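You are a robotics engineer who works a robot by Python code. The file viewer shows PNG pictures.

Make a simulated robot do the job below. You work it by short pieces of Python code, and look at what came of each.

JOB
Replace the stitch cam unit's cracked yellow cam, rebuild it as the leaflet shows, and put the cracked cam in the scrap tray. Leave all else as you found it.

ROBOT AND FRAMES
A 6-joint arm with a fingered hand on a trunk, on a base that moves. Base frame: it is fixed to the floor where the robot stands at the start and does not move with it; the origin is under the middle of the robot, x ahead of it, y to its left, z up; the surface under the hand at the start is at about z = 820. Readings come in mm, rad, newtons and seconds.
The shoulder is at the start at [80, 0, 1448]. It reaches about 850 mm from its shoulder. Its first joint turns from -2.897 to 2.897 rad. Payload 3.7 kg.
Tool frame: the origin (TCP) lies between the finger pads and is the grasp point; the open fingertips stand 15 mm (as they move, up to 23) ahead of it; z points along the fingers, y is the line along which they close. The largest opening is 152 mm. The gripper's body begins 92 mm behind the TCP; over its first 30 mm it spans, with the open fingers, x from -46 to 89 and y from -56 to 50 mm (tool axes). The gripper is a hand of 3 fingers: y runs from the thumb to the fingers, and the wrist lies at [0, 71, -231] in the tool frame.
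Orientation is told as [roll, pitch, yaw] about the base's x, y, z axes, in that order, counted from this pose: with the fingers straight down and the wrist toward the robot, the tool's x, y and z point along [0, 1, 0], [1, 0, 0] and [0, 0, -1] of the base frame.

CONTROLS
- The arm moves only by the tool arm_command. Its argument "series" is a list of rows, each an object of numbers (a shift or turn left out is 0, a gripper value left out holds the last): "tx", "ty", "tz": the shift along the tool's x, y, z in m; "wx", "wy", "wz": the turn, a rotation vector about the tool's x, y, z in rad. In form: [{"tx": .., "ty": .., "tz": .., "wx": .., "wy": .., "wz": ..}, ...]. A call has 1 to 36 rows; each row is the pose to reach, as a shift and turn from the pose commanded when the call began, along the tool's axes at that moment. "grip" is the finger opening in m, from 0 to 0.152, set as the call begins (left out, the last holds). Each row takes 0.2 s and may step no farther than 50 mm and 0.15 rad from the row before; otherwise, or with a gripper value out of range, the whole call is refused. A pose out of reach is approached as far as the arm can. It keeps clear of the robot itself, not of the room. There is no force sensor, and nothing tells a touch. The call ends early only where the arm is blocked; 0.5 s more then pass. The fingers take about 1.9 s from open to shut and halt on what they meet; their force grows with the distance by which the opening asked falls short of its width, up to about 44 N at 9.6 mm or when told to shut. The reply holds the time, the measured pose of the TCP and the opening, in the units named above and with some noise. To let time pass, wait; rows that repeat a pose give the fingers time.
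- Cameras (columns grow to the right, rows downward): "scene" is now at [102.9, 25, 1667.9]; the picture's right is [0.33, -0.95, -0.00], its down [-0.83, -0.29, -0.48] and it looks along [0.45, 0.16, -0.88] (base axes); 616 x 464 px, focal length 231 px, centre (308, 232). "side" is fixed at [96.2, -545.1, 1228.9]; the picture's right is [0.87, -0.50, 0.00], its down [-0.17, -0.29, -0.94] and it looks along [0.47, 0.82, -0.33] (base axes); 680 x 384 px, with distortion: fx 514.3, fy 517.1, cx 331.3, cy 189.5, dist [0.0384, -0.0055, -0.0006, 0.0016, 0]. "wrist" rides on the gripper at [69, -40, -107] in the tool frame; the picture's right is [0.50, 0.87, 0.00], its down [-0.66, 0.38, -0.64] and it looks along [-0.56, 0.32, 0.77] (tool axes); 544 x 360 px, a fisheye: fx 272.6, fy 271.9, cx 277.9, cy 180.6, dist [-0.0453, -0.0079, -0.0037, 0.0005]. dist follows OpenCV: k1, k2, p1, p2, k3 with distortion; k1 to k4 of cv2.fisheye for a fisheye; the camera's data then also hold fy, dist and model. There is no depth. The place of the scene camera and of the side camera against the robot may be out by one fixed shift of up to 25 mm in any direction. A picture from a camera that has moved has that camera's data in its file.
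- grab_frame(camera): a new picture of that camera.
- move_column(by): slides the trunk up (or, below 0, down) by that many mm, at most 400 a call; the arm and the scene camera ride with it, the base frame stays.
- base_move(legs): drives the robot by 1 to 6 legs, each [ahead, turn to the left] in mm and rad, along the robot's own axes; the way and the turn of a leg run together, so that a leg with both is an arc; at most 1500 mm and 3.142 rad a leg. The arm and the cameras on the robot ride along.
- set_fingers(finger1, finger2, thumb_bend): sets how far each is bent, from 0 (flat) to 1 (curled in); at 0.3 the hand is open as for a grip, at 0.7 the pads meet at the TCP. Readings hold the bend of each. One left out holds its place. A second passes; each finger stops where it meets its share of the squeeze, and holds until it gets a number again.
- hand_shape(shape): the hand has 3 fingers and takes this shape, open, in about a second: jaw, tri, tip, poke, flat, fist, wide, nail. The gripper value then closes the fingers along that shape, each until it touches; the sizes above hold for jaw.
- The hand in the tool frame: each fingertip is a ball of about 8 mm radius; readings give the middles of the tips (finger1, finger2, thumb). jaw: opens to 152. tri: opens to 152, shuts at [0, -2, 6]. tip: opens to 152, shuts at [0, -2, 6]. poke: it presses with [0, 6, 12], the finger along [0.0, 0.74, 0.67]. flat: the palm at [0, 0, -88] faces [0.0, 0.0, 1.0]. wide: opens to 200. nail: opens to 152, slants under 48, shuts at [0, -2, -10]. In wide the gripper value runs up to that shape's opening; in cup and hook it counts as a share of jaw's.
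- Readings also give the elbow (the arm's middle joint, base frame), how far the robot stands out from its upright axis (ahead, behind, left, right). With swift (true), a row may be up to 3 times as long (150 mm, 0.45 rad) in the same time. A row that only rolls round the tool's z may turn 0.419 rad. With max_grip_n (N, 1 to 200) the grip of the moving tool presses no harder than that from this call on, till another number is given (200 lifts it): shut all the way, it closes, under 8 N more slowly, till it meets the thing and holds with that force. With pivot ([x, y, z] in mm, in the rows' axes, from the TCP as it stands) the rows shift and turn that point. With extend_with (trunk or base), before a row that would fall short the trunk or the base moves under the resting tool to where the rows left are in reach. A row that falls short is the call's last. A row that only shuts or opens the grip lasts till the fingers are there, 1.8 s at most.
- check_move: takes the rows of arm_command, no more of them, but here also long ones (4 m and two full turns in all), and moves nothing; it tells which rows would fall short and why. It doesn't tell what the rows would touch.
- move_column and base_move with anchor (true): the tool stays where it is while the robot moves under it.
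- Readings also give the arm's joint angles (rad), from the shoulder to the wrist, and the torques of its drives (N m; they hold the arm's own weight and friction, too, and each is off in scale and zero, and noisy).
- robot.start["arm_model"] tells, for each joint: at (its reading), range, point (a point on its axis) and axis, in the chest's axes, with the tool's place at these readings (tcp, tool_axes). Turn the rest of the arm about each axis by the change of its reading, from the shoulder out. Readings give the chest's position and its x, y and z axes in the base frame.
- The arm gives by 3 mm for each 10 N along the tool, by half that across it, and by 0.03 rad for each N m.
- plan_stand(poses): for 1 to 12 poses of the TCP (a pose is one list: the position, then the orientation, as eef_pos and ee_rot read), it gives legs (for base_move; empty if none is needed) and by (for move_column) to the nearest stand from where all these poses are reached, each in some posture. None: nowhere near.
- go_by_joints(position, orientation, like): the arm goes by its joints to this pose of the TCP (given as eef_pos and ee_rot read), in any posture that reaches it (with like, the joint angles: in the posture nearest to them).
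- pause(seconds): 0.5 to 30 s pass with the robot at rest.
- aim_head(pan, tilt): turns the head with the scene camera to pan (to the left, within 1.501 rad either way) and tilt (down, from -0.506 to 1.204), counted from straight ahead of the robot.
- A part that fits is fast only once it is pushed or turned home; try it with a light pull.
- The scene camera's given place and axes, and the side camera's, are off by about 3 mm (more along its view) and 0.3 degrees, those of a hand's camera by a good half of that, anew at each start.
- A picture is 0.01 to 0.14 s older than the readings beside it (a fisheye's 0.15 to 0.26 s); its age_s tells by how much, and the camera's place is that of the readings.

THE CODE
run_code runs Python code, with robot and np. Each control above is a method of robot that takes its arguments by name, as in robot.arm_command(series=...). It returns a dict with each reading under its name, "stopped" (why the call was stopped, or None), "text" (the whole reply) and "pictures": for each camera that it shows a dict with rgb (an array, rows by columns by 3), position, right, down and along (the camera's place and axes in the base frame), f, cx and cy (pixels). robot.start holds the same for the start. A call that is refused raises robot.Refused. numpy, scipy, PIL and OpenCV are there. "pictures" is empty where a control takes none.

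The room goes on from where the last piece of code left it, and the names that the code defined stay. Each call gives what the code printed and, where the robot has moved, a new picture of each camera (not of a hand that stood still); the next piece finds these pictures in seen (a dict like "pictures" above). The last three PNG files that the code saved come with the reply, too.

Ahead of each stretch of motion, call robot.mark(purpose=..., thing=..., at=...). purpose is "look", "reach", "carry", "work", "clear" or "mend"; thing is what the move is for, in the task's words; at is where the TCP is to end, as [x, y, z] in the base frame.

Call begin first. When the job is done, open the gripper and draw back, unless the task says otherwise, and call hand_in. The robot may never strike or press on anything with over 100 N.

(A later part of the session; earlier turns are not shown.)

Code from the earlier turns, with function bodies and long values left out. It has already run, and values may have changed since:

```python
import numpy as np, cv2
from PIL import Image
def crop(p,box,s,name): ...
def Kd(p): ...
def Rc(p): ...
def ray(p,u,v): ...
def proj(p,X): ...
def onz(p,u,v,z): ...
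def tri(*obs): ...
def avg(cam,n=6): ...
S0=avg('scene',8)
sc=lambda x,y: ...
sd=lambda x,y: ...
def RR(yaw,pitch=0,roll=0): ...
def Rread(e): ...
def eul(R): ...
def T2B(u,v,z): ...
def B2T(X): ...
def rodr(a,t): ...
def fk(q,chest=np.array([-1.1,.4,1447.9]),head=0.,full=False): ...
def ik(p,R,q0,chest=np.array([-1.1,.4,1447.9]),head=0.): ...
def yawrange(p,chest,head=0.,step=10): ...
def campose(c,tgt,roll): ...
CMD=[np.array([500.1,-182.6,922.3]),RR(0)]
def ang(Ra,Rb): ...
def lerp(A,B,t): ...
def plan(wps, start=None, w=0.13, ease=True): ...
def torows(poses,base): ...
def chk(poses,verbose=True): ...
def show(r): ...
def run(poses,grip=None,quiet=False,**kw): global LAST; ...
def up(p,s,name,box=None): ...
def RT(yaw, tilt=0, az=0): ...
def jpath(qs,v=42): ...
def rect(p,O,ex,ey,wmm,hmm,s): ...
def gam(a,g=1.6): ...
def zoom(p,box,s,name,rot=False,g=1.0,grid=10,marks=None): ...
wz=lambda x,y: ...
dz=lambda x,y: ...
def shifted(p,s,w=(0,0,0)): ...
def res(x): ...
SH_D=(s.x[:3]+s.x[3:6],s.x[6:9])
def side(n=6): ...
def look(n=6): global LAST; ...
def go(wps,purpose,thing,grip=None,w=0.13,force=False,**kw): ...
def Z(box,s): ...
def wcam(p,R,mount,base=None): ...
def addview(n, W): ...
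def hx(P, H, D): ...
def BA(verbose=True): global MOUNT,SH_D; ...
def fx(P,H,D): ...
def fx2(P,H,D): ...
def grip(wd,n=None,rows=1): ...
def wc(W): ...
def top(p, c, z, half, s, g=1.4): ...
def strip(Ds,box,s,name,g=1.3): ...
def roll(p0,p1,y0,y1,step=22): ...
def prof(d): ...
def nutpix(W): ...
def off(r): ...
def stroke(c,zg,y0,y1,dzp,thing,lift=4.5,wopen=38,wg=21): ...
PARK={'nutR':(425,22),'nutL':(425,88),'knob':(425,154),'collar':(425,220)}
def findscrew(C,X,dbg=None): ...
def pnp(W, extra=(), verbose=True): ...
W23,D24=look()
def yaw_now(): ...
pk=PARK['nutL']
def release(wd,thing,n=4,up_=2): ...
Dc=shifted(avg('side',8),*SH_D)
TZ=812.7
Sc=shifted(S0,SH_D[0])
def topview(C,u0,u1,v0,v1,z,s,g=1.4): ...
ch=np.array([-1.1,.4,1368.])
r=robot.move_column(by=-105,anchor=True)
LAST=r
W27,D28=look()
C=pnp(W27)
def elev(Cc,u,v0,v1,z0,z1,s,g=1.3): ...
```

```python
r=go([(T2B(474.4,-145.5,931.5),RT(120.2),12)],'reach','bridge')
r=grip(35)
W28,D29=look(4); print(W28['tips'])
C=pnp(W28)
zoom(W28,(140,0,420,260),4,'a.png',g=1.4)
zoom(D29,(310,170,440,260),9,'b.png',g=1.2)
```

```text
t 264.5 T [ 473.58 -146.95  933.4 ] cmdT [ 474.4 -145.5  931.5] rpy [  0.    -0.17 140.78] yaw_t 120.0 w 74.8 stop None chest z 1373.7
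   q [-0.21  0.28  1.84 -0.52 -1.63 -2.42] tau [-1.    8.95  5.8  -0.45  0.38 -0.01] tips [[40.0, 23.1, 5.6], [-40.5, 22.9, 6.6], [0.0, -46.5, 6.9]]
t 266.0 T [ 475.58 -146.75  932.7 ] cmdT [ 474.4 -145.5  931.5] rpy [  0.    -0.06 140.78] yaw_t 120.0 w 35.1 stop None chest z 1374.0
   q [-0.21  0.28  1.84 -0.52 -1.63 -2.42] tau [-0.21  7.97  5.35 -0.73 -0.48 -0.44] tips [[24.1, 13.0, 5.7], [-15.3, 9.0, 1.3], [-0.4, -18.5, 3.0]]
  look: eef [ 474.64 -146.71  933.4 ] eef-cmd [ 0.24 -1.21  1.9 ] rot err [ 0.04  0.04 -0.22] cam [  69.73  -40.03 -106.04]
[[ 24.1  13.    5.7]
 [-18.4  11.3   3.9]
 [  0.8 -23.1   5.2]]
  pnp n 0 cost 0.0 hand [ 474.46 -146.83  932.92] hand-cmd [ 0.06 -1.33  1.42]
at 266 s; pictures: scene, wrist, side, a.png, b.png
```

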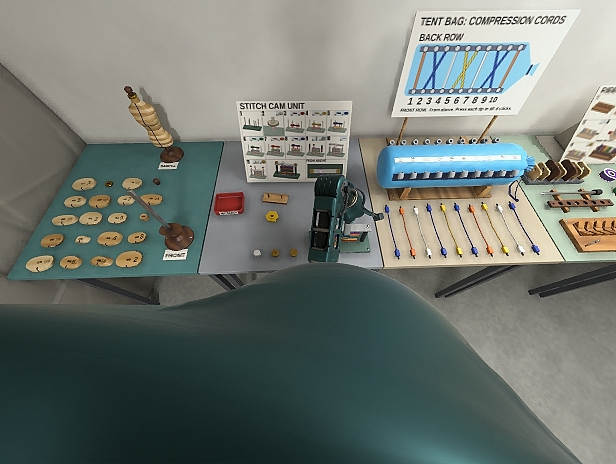

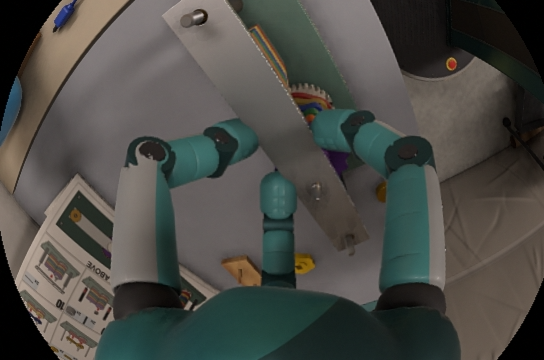

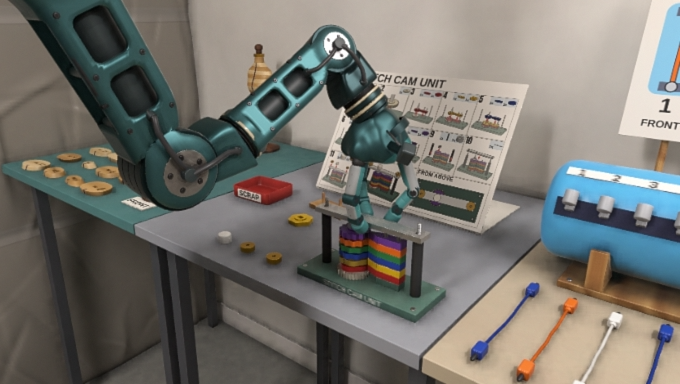

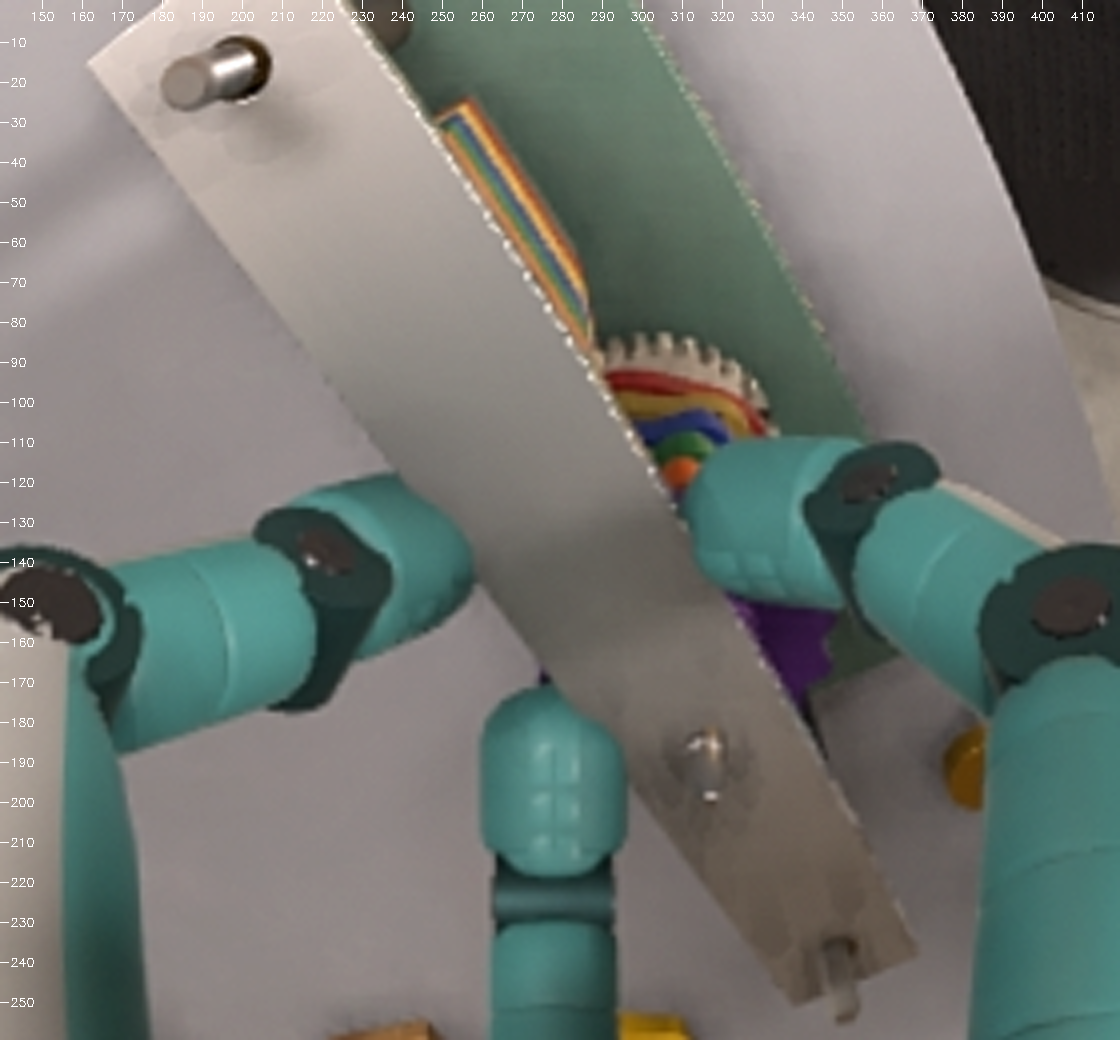

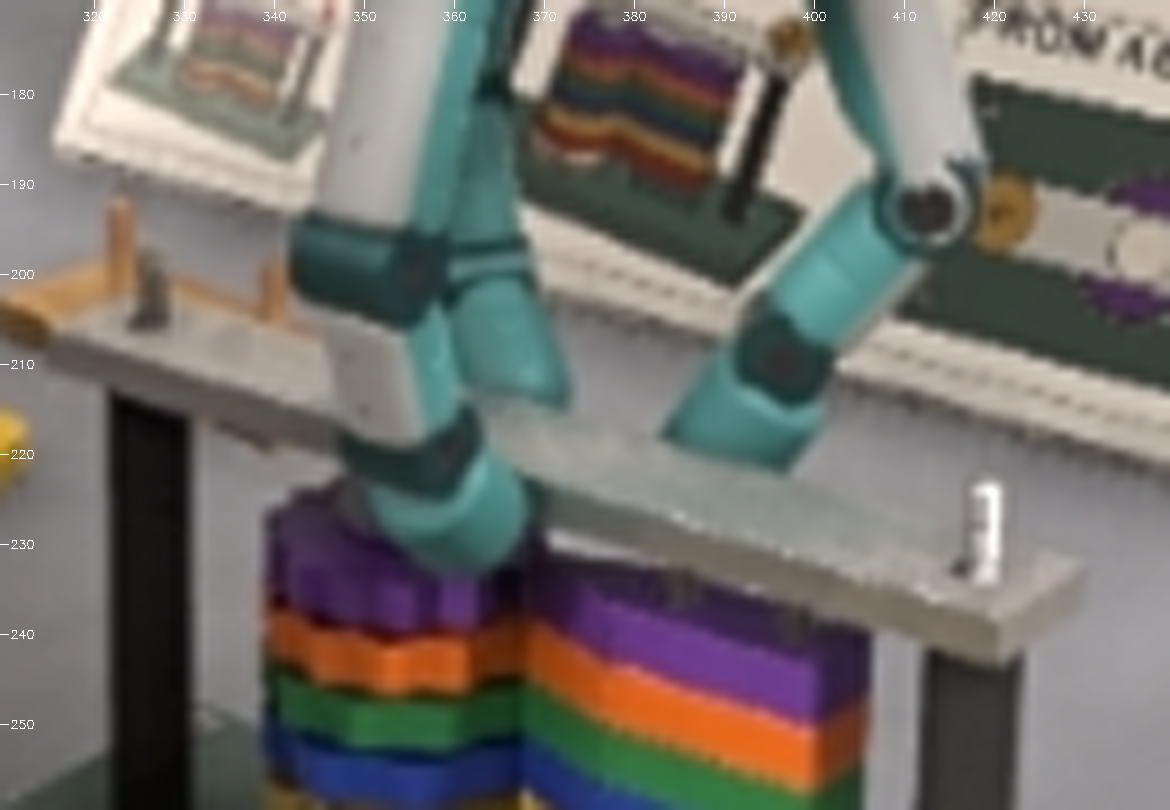

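```python
print(LAST['joint torques'],LAST['bend'],LAST['gripper_width'])
r=grip(30); print(r['bend'])
r=go([(CMD[0]+[0,0,4],CMD[1],2)],'carry','bridge')
W29,D30=look(4); print(W29['tips'],LAST['bend'],LAST['joint torques'])
zoom(W29,(140,0,420,260),4,'a.png',g=1.4)
zoom(D30,(310,170,440,260),9,'b.png',g=1.2)
```

```text
[-0.36, 7.95, 0.29, 5.32, -0.51, -0.06, -0.3] [0.6, 0.63, 0.61] 37.8
t 267.4 T [ 480.11 -146.11  933.4 ] cmdT [ 474.4 -145.5  931.5] rpy [ -0.11   0.06 140.89] yaw_t 120.1 w 33.1 stop None chest z 1374.5
   q [-0.21  0.29  1.84 -0.52 -1.63 -2.41] tau [ 0.18  5.68  4.13 -1.1  -1.81 -0.95] tips [[25.7, 14.7, 7.0], [-9.3, 5.2, -1.1], [0.4, -11.5, -1.1]]
[0.59, 0.72, 0.64]
t 268.3 T [ 478.07 -146.41  934.2 ] cmdT [ 474.4 -145.5  935.5] rpy [ -0.11   0.06 140.78] yaw_t 120.0 w 32.7 stop None chest z 1374.4
   q [-0.21  0.29  1.84 -0.53 -1.63 -2.42] tau [-0.3   7.14  5.83 -0.79 -1.23 -0.69] tips [[25.7, 14.7, 7.0], [-10.9, 5.9, -0.1], [0.8, -13.1, 0.8]]
  look: eef [ 477.87 -146.65  934.4 ] eef-cmd [ 3.47 -1.15 -1.1 ] rot err [ 0.12  0.05 -0.4 ] cam [  68.48  -39.81 -106.75]
[[ 25.7  14.7   7. ]
 [-10.9   5.9   1. ]
 [  0.8 -13.1   0.8]] [0.59, 0.7, 0.63] [-0.6, 6.8, 0.13, 5.01, -0.61, -1.15, -0.74]
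at 269 s; pictures: scene, wrist, side, a.png, b.png
```

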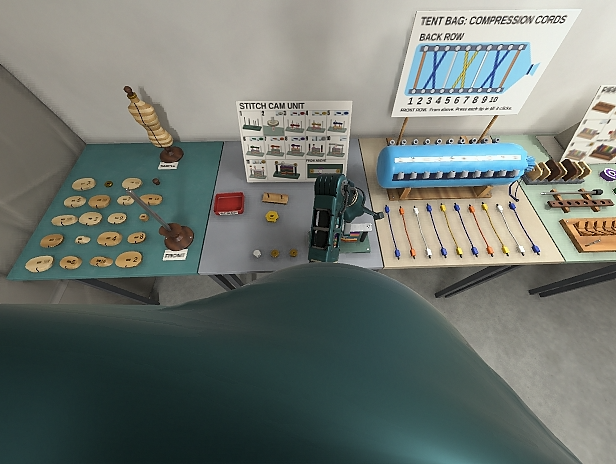

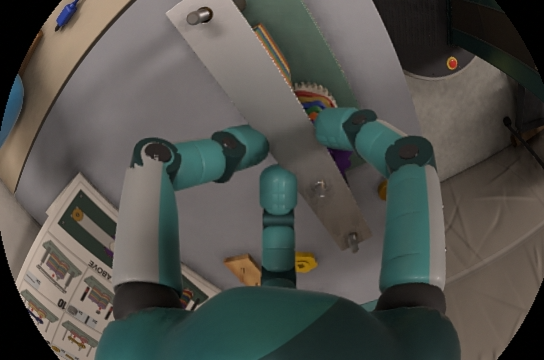

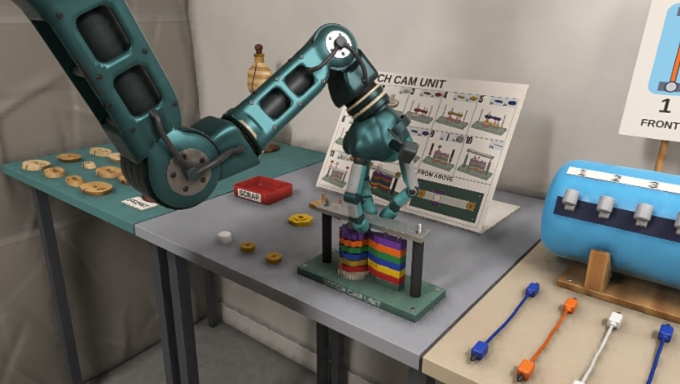

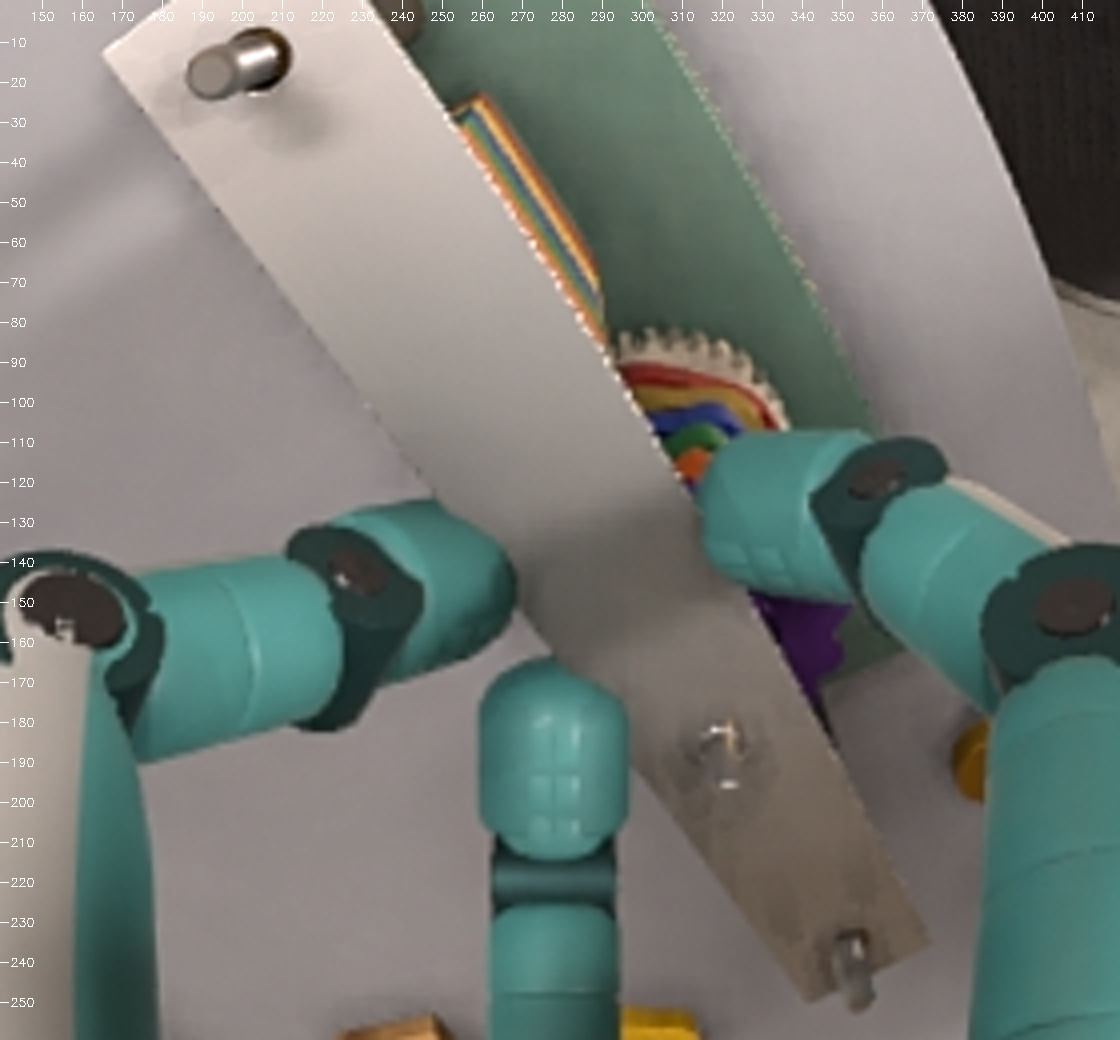

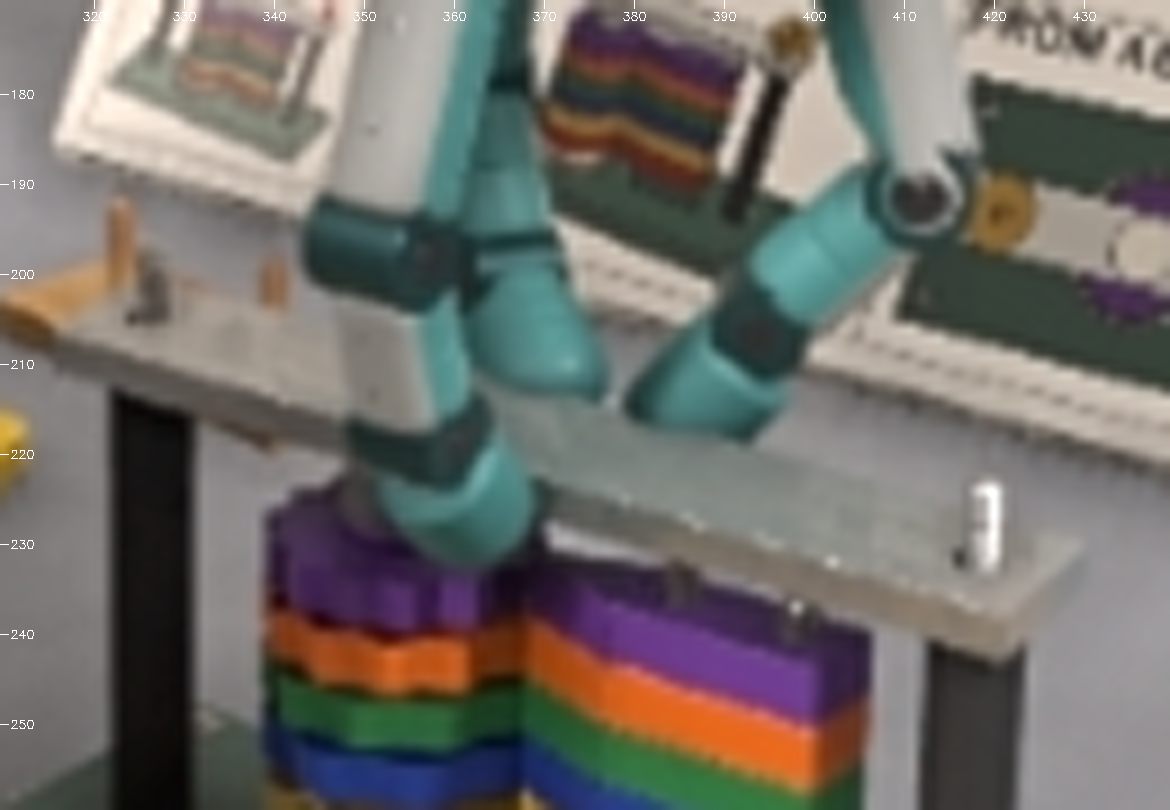

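```python
robot.mark(purpose='mend',thing='bridge',at=T2B(470.8,-145,931).tolist())
r=run([(T2B(474.4,-145.5,932),RT(120.2))]*2,grip=56,max_grip_n=14)
r=run([(T2B(472.5,-145,931),RT(120.2)),(T2B(470.8,-144.8,930.3),RT(120.2))])
def fing(**kw):
    global LAST
    r=robot.set_fingers(**kw); LAST=r; show(r); print('   bend',r['bend']); return r
r=fing(finger2=0.585,thumb_bend=0.585)
r=fing(finger1=0.68)
W30,D31=look(4); print(W30['tips'],LAST['bend'],LAST['joint torques'])
zoom(W30,(140,0,420,260),4,'a.png',g=1.4)
zoom(D31,(310,170,440,260),9,'b.png',g=1.2)
```

```text
t 269.7 T [ 474.52 -145.6   932.1 ] cmdT [ 474.4 -145.5  932. ] rpy [  0.17  -0.23 140.72] yaw_t 119.9 w 58.4 stop None chest z 1374.4
   q [-0.21  0.28  1.84 -0.52 -1.63 -2.42] tau [-0.78  9.04  6.06 -0.37  0.45 -0.11] tips [[32.0, 18.3, 5.9], [-34.5, 19.5, 7.4], [-0.6, -37.0, 6.2]]
t 270.4 T [ 471.17 -144.86  931.1 ] cmdT [ 470.8 -144.8  930.3] rpy [  0.17  -0.23 140.72] yaw_t 119.9 w 56.2 stop None chest z 1374.3
   q [-0.21  0.27  1.85 -0.53 -1.63 -2.41] tau [-0.8   8.89  6.17 -0.56  0.31 -0.04] tips [[32.0, 18.3, 5.9], [-30.1, 17.9, 6.1], [-0.6, -37.0, 6.2]]
t 271.4 T [ 471.2  -144.76  931.3 ] cmdT [ 470.8 -144.8  930.3] rpy [  0.06  -0.11 140.72] yaw_t 119.9 w 43.4 stop None chest z 1374.3
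   q [-0.21  0.27  1.85 -0.53 -1.63 -2.41] tau [-0.65  7.96  6.   -0.4   0.09 -0.16] tips [[32.0, 18.3, 5.9], [-27.1, 15.7, 6.3], [0.7, -30.8, 6.5]]
   bend [0.55, 0.58, 0.58]
t 272.6 T [ 470.92 -144.66  931.1 ] cmdT [ 470.8 -144.8  930.3] rpy [  0.17  -0.23 140.72] yaw_t 119.9 w 33.1 stop None chest z 1374.3
   q [-0.21  0.27  1.85 -0.53 -1.63 -2.41] tau [-0.66  8.24  5.37 -0.54  0.17 -0.18] tips [[21.0, 11.3, 9.2], [-27.6, 14.7, 6.1], [0.7, -30.8, 6.5]]
   bend [0.61, 0.58, 0.58]
  look: eef [ 471.7  -143.45  929.9 ] eef-cmd [ 0.9   1.35 -0.4 ] rot err [ 0.01  0.29 -0.17] cam [  71.13  -40.74 -107.25]
[[ 20.1  10.3   8.6]
 [-29.1  17.1   4.8]
 [  0.2 -31.6   4.9]] [0.62, 0.57, 0.56] [-0.33, 9.01, 0.71, 6.1, -0.59, 0.26, -0.09]
at 273 s; pictures: scene, wrist, side, a.png, b.png
```

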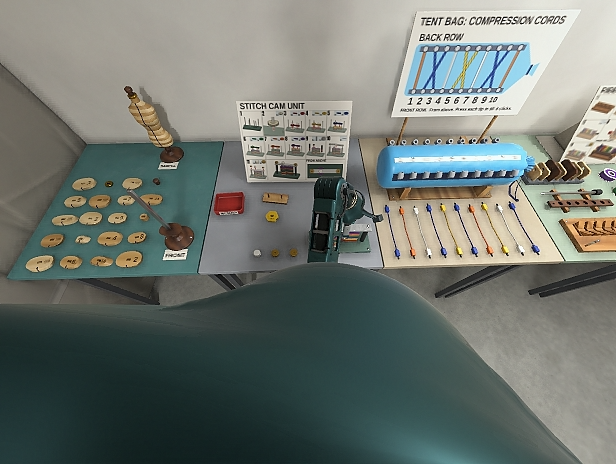

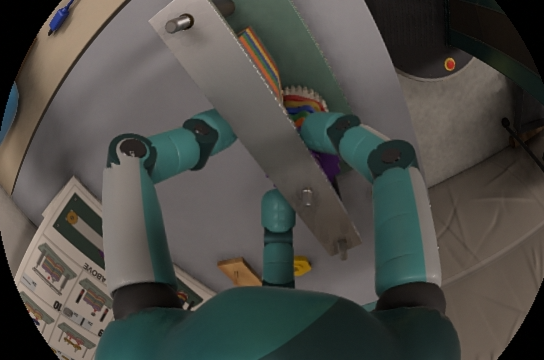

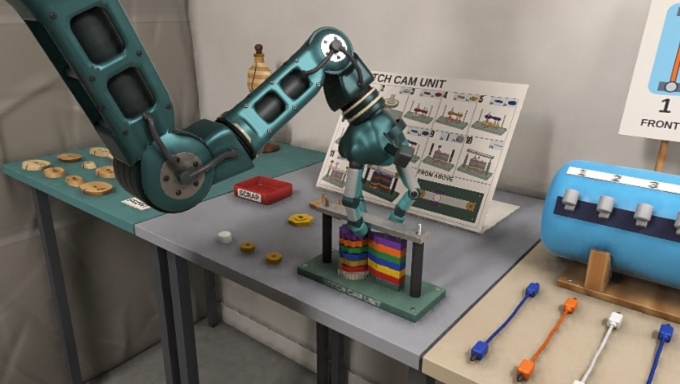

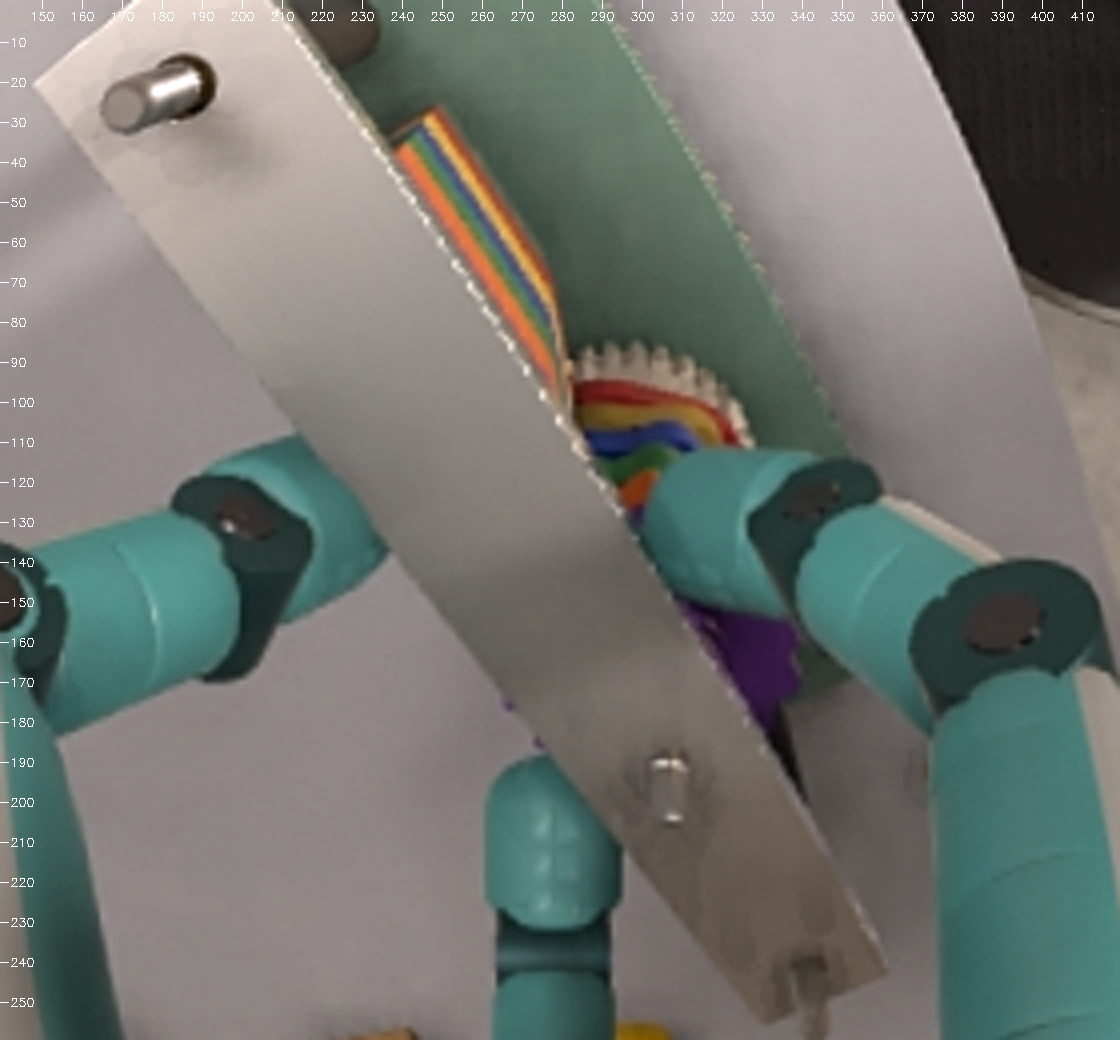

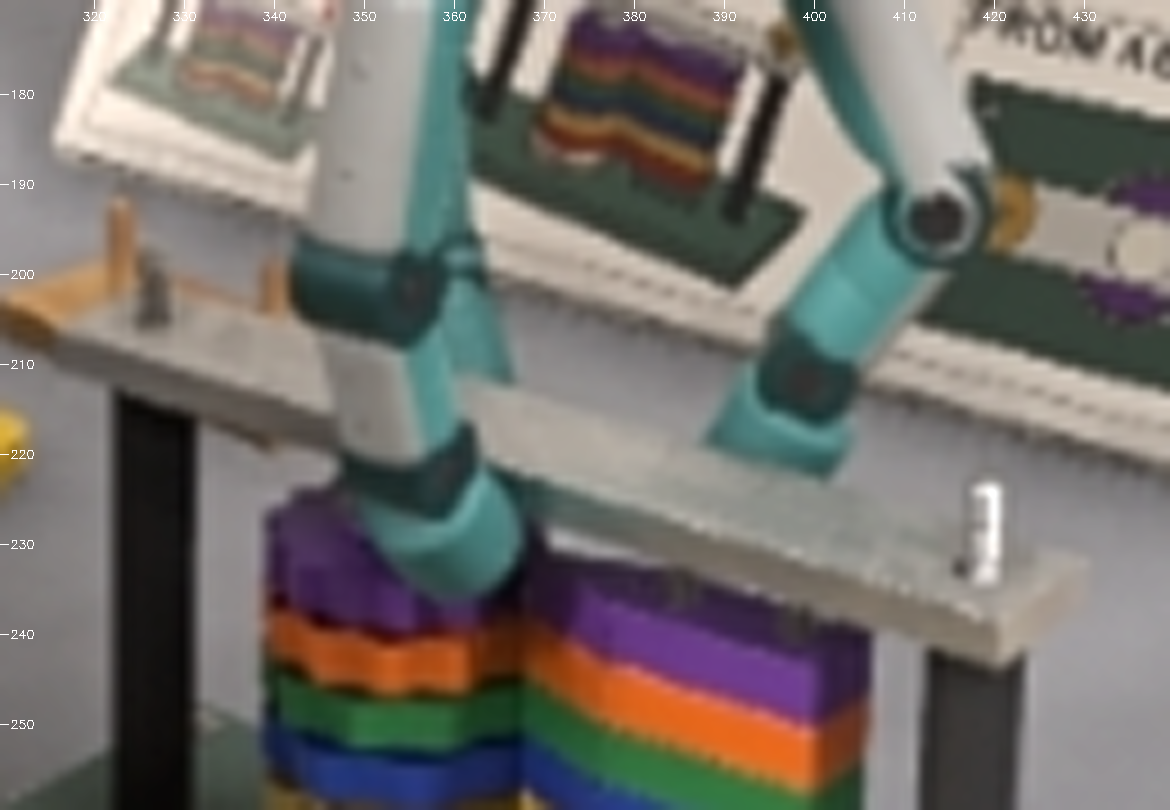

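```python
r=go([(CMD[0]+[0,0,6],CMD[1],2)],'carry','bridge')
W31,D32=look(4); print(W31['tips'],LAST['bend'],LAST['joint torques'])
zoom(W31,(140,0,420,260),4,'a.png',g=1.4)
zoom(D32,(310,170,440,260),9,'b.png',g=1.2)
```

```text
t 274.3 T [ 472.96 -145.21  937.9 ] cmdT [ 470.8 -144.8  936.3] rpy [  0.06  -0.11 140.83] yaw_t 120.0 w 31.9 stop None chest z 1374.3
   q [-0.21  0.28  1.87 -0.52 -1.65 -2.43] tau [-0.73  9.9   6.09 -0.58  0.29 -0.07] tips [[20.8, 12.3, 9.4], [-26.4, 15.2, 7.7], [-0.5, -29.6, 6.8]]
  look: eef [ 472.99 -145.12  937.9 ] eef-cmd [ 2.19 -0.32  1.6 ] rot err [ 0.03  0.13 -0.28] cam [  70.03  -40.19 -105.11]
[[ 20.8  12.3   9.4]
 [-26.4  15.2   7.7]
 [ -0.5 -29.6   6.8]] [0.61, 0.58, 0.59] [-0.44, 9.79, 0.64, 6.09, -0.5, 0.37, -0.03]
at 275 s; pictures: scene, wrist, side, a.png, b.png
```

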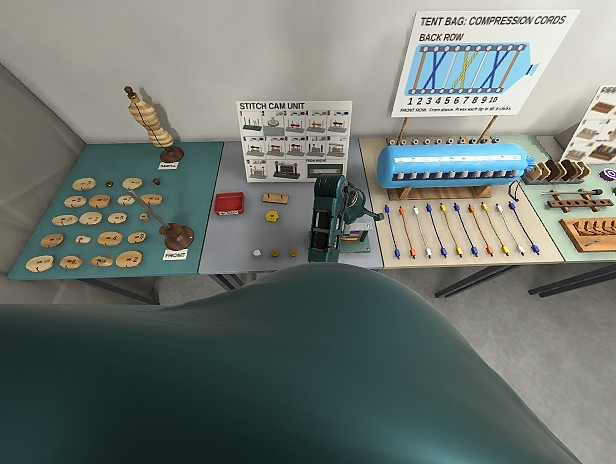

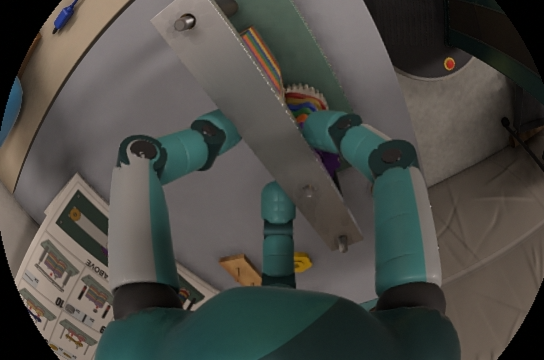

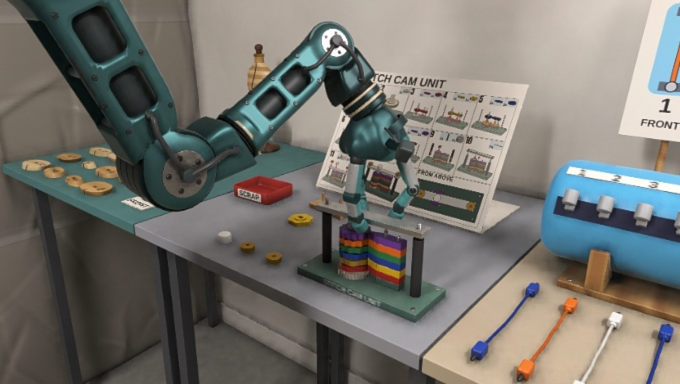

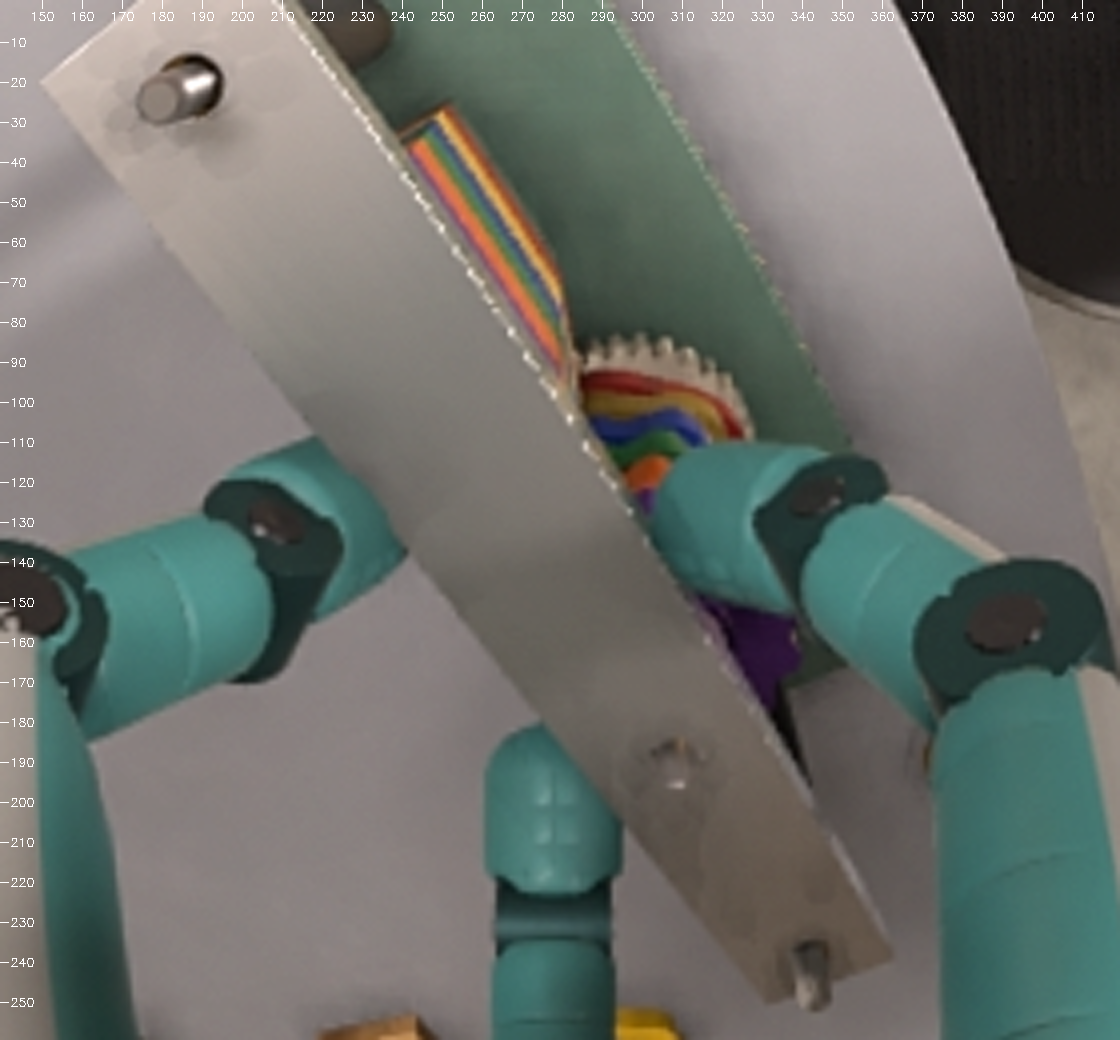

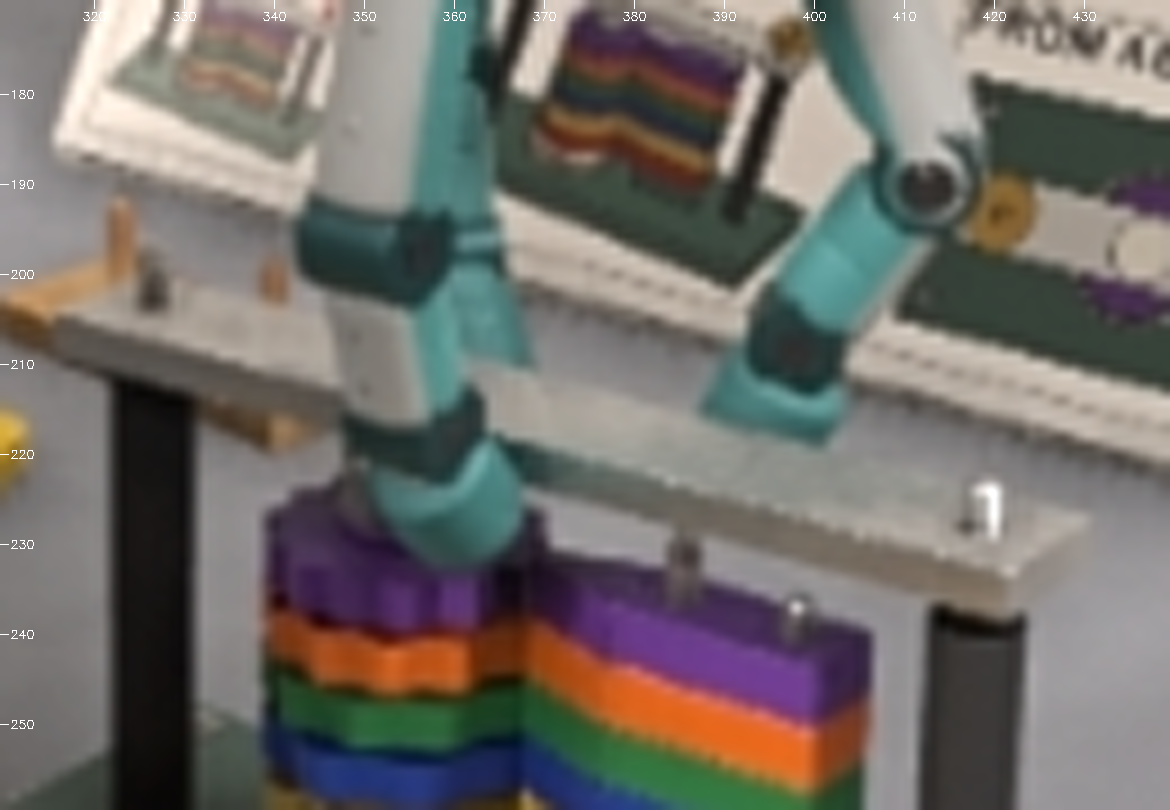

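```python
r=go([(T2B(471.8,-144.8,942),RT(120.2),3,0),(T2B(471.8,-144.8,962),RT(120.2),4)],'carry','bridge')
W32,D33=look(4); print(W32['tips'],LAST['bend'],LAST['joint torques'])
zoom(W32,(120,0,420,280),4,'a.png',g=1.4)
zoom(D33,(310,160,440,260),9,'b.png',g=1.2)
```

```text
t 276.8 T [ 472.84 -143.56  962.6 ] cmdT [ 471.8 -144.8  962. ] rpy [  0.17  -0.11 140.72] yaw_t 119.9 w 31.8 stop None chest z 1374.3
   q [-0.21  0.32  1.92 -0.53 -1.73 -2.47] tau [-0.61  9.67  6.25 -0.51  0.26 -0.14] tips [[20.8, 12.3, 9.4], [-26.4, 15.2, 7.7], [-0.5, -29.6, 6.8]]
  look: eef [ 472.93 -143.6   962.7 ] eef-cmd [1.13 1.2  0.7 ] rot err [-0.06  0.2  -0.28] cam [  70.48  -40.37 -107.07]
[[ 20.8  12.3   9.4]
 [-26.4  15.2   7.7]
 [ -0.5 -29.6   6.8]] [0.61, 0.58, 0.59] [-0.87, 9.54, 0.32, 5.73, -0.44, 0.4, -0.02]
at 277 s; pictures: scene, wrist, side, a.png, b.png
```

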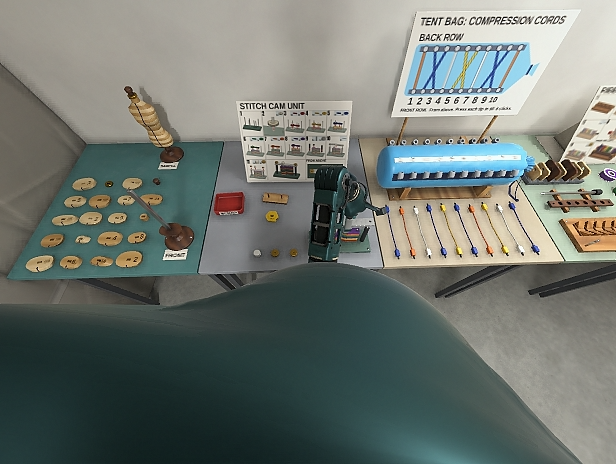

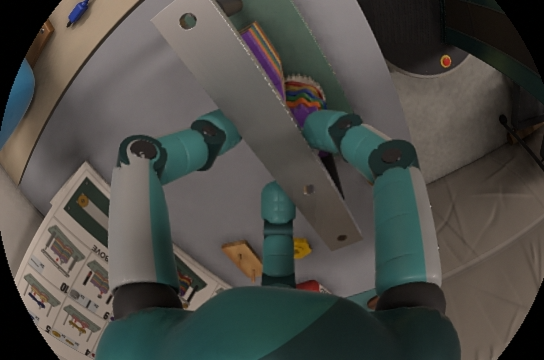

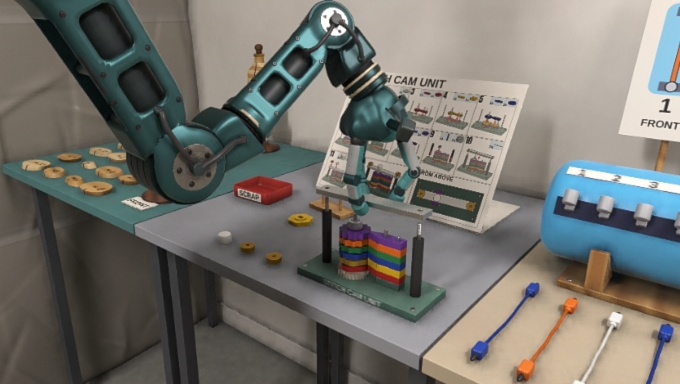

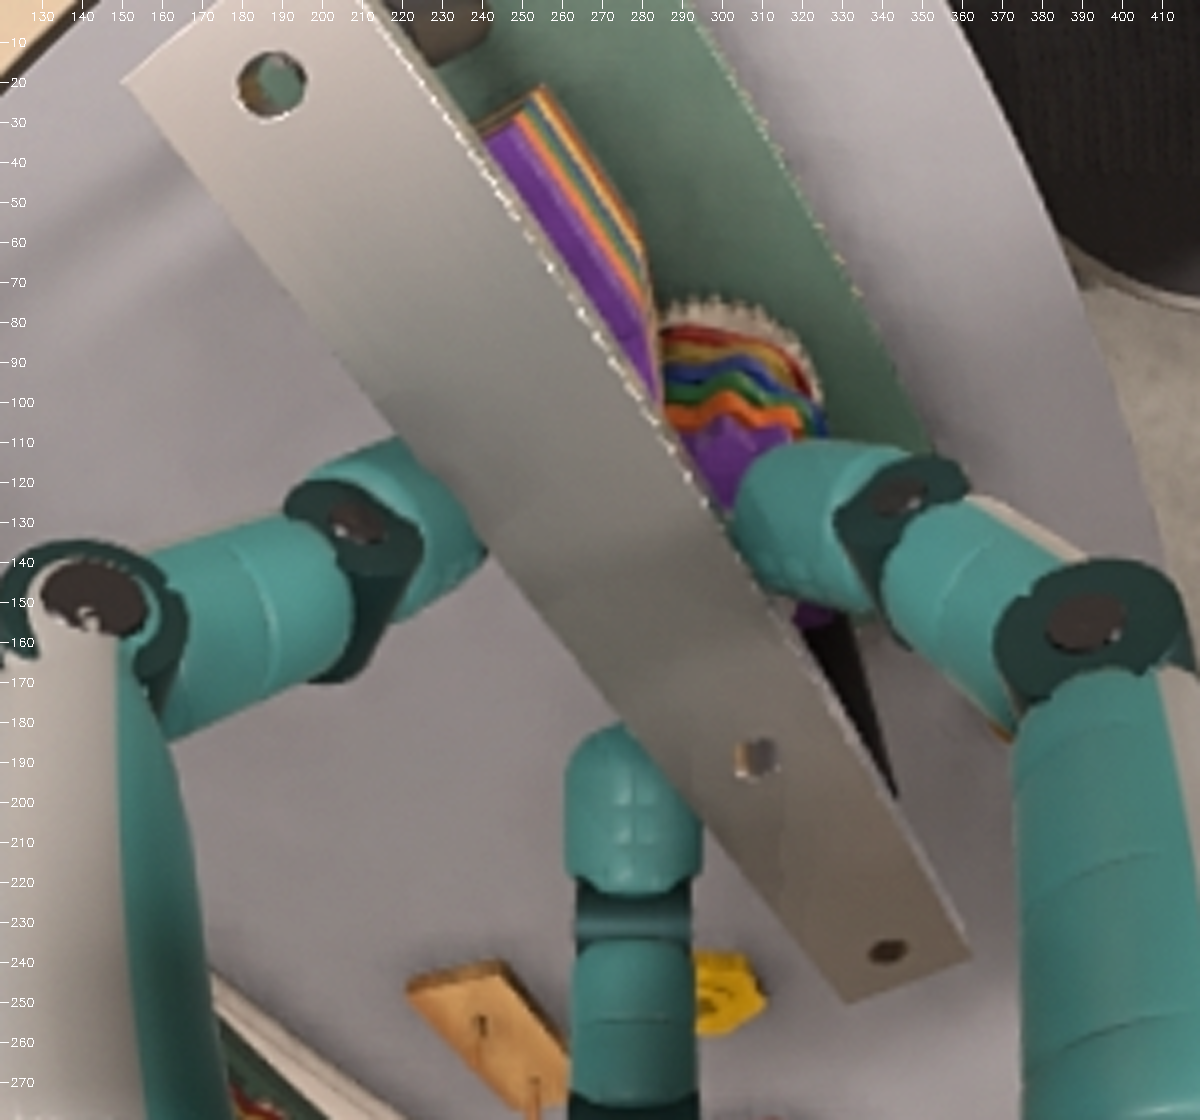

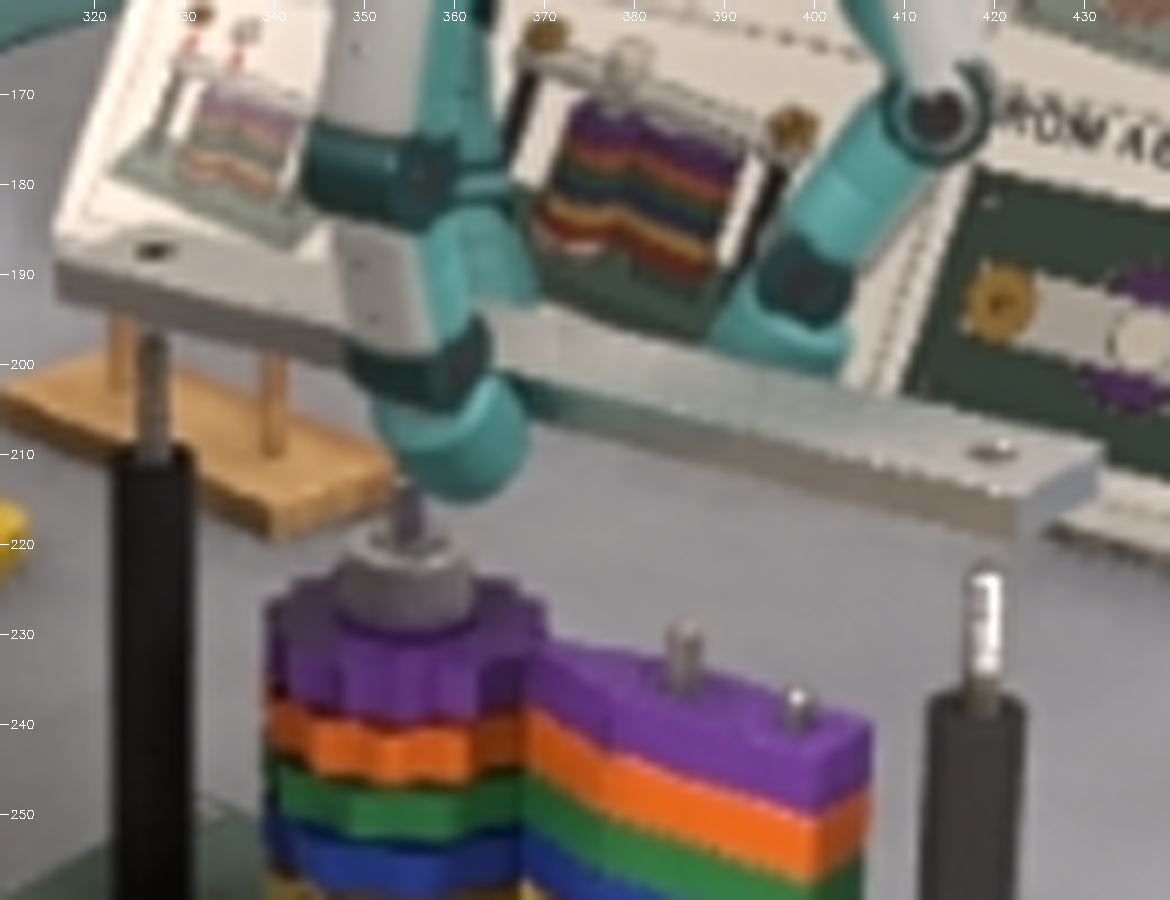

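```python
pk=PARK['bridge']
r=go([(T2B(476,-144.8,970),RT(120.2),8,4),(T2B(570,-148,966),RT(120.2),28,25),(T2B(*pk,900),RT(120.2),25,15),(T2B(*pk,850),RT(120.2),18,0),(T2B(*pk,835.5),RT(120.2),5)],'carry','bridge')
W33,D34=look(4); print(W33['tips'],LAST['bend'],LAST['joint torques'])
zoom(W33,(120,0,420,280),4,'a.png',g=1.4)
zoom(D34,(370,150,500,280),8,'b.png',g=1.2)
```

```text
t 280.5 T [ 585.79 -148.93  839.  ] cmdT [ 585.  -148.   835.5] rpy [  0.29  -0.11 140.72] yaw_t 119.9 w 33.7 stop None chest z 1375.2
   q [-0.24  0.59  0.95 -0.59 -1.15 -2.08] tau [-0.44 12.56  5.34 -0.39  0.51  0.11] tips [[19.4, 12.2, 8.1], [-28.4, 16.7, 6.7], [0.6, -32.1, 6.0]]
  look: eef [ 585.91 -149.18  838.5 ] eef-cmd [ 0.91 -1.18  3.  ] rot err [-0.15  0.27 -0.28] cam [  72.09  -39.45 -106.32]
[[ 20.5  11.8   9. ]
 [-29.9  16.8   5.7]
 [ -0.1 -32.6   5.9]] [0.62, 0.56, 0.57] [-0.29, 12.34, 0.17, 5.39, -0.19, 0.42, 0.11]
at 281 s; pictures: scene, wrist, side, a.png, b.png
```

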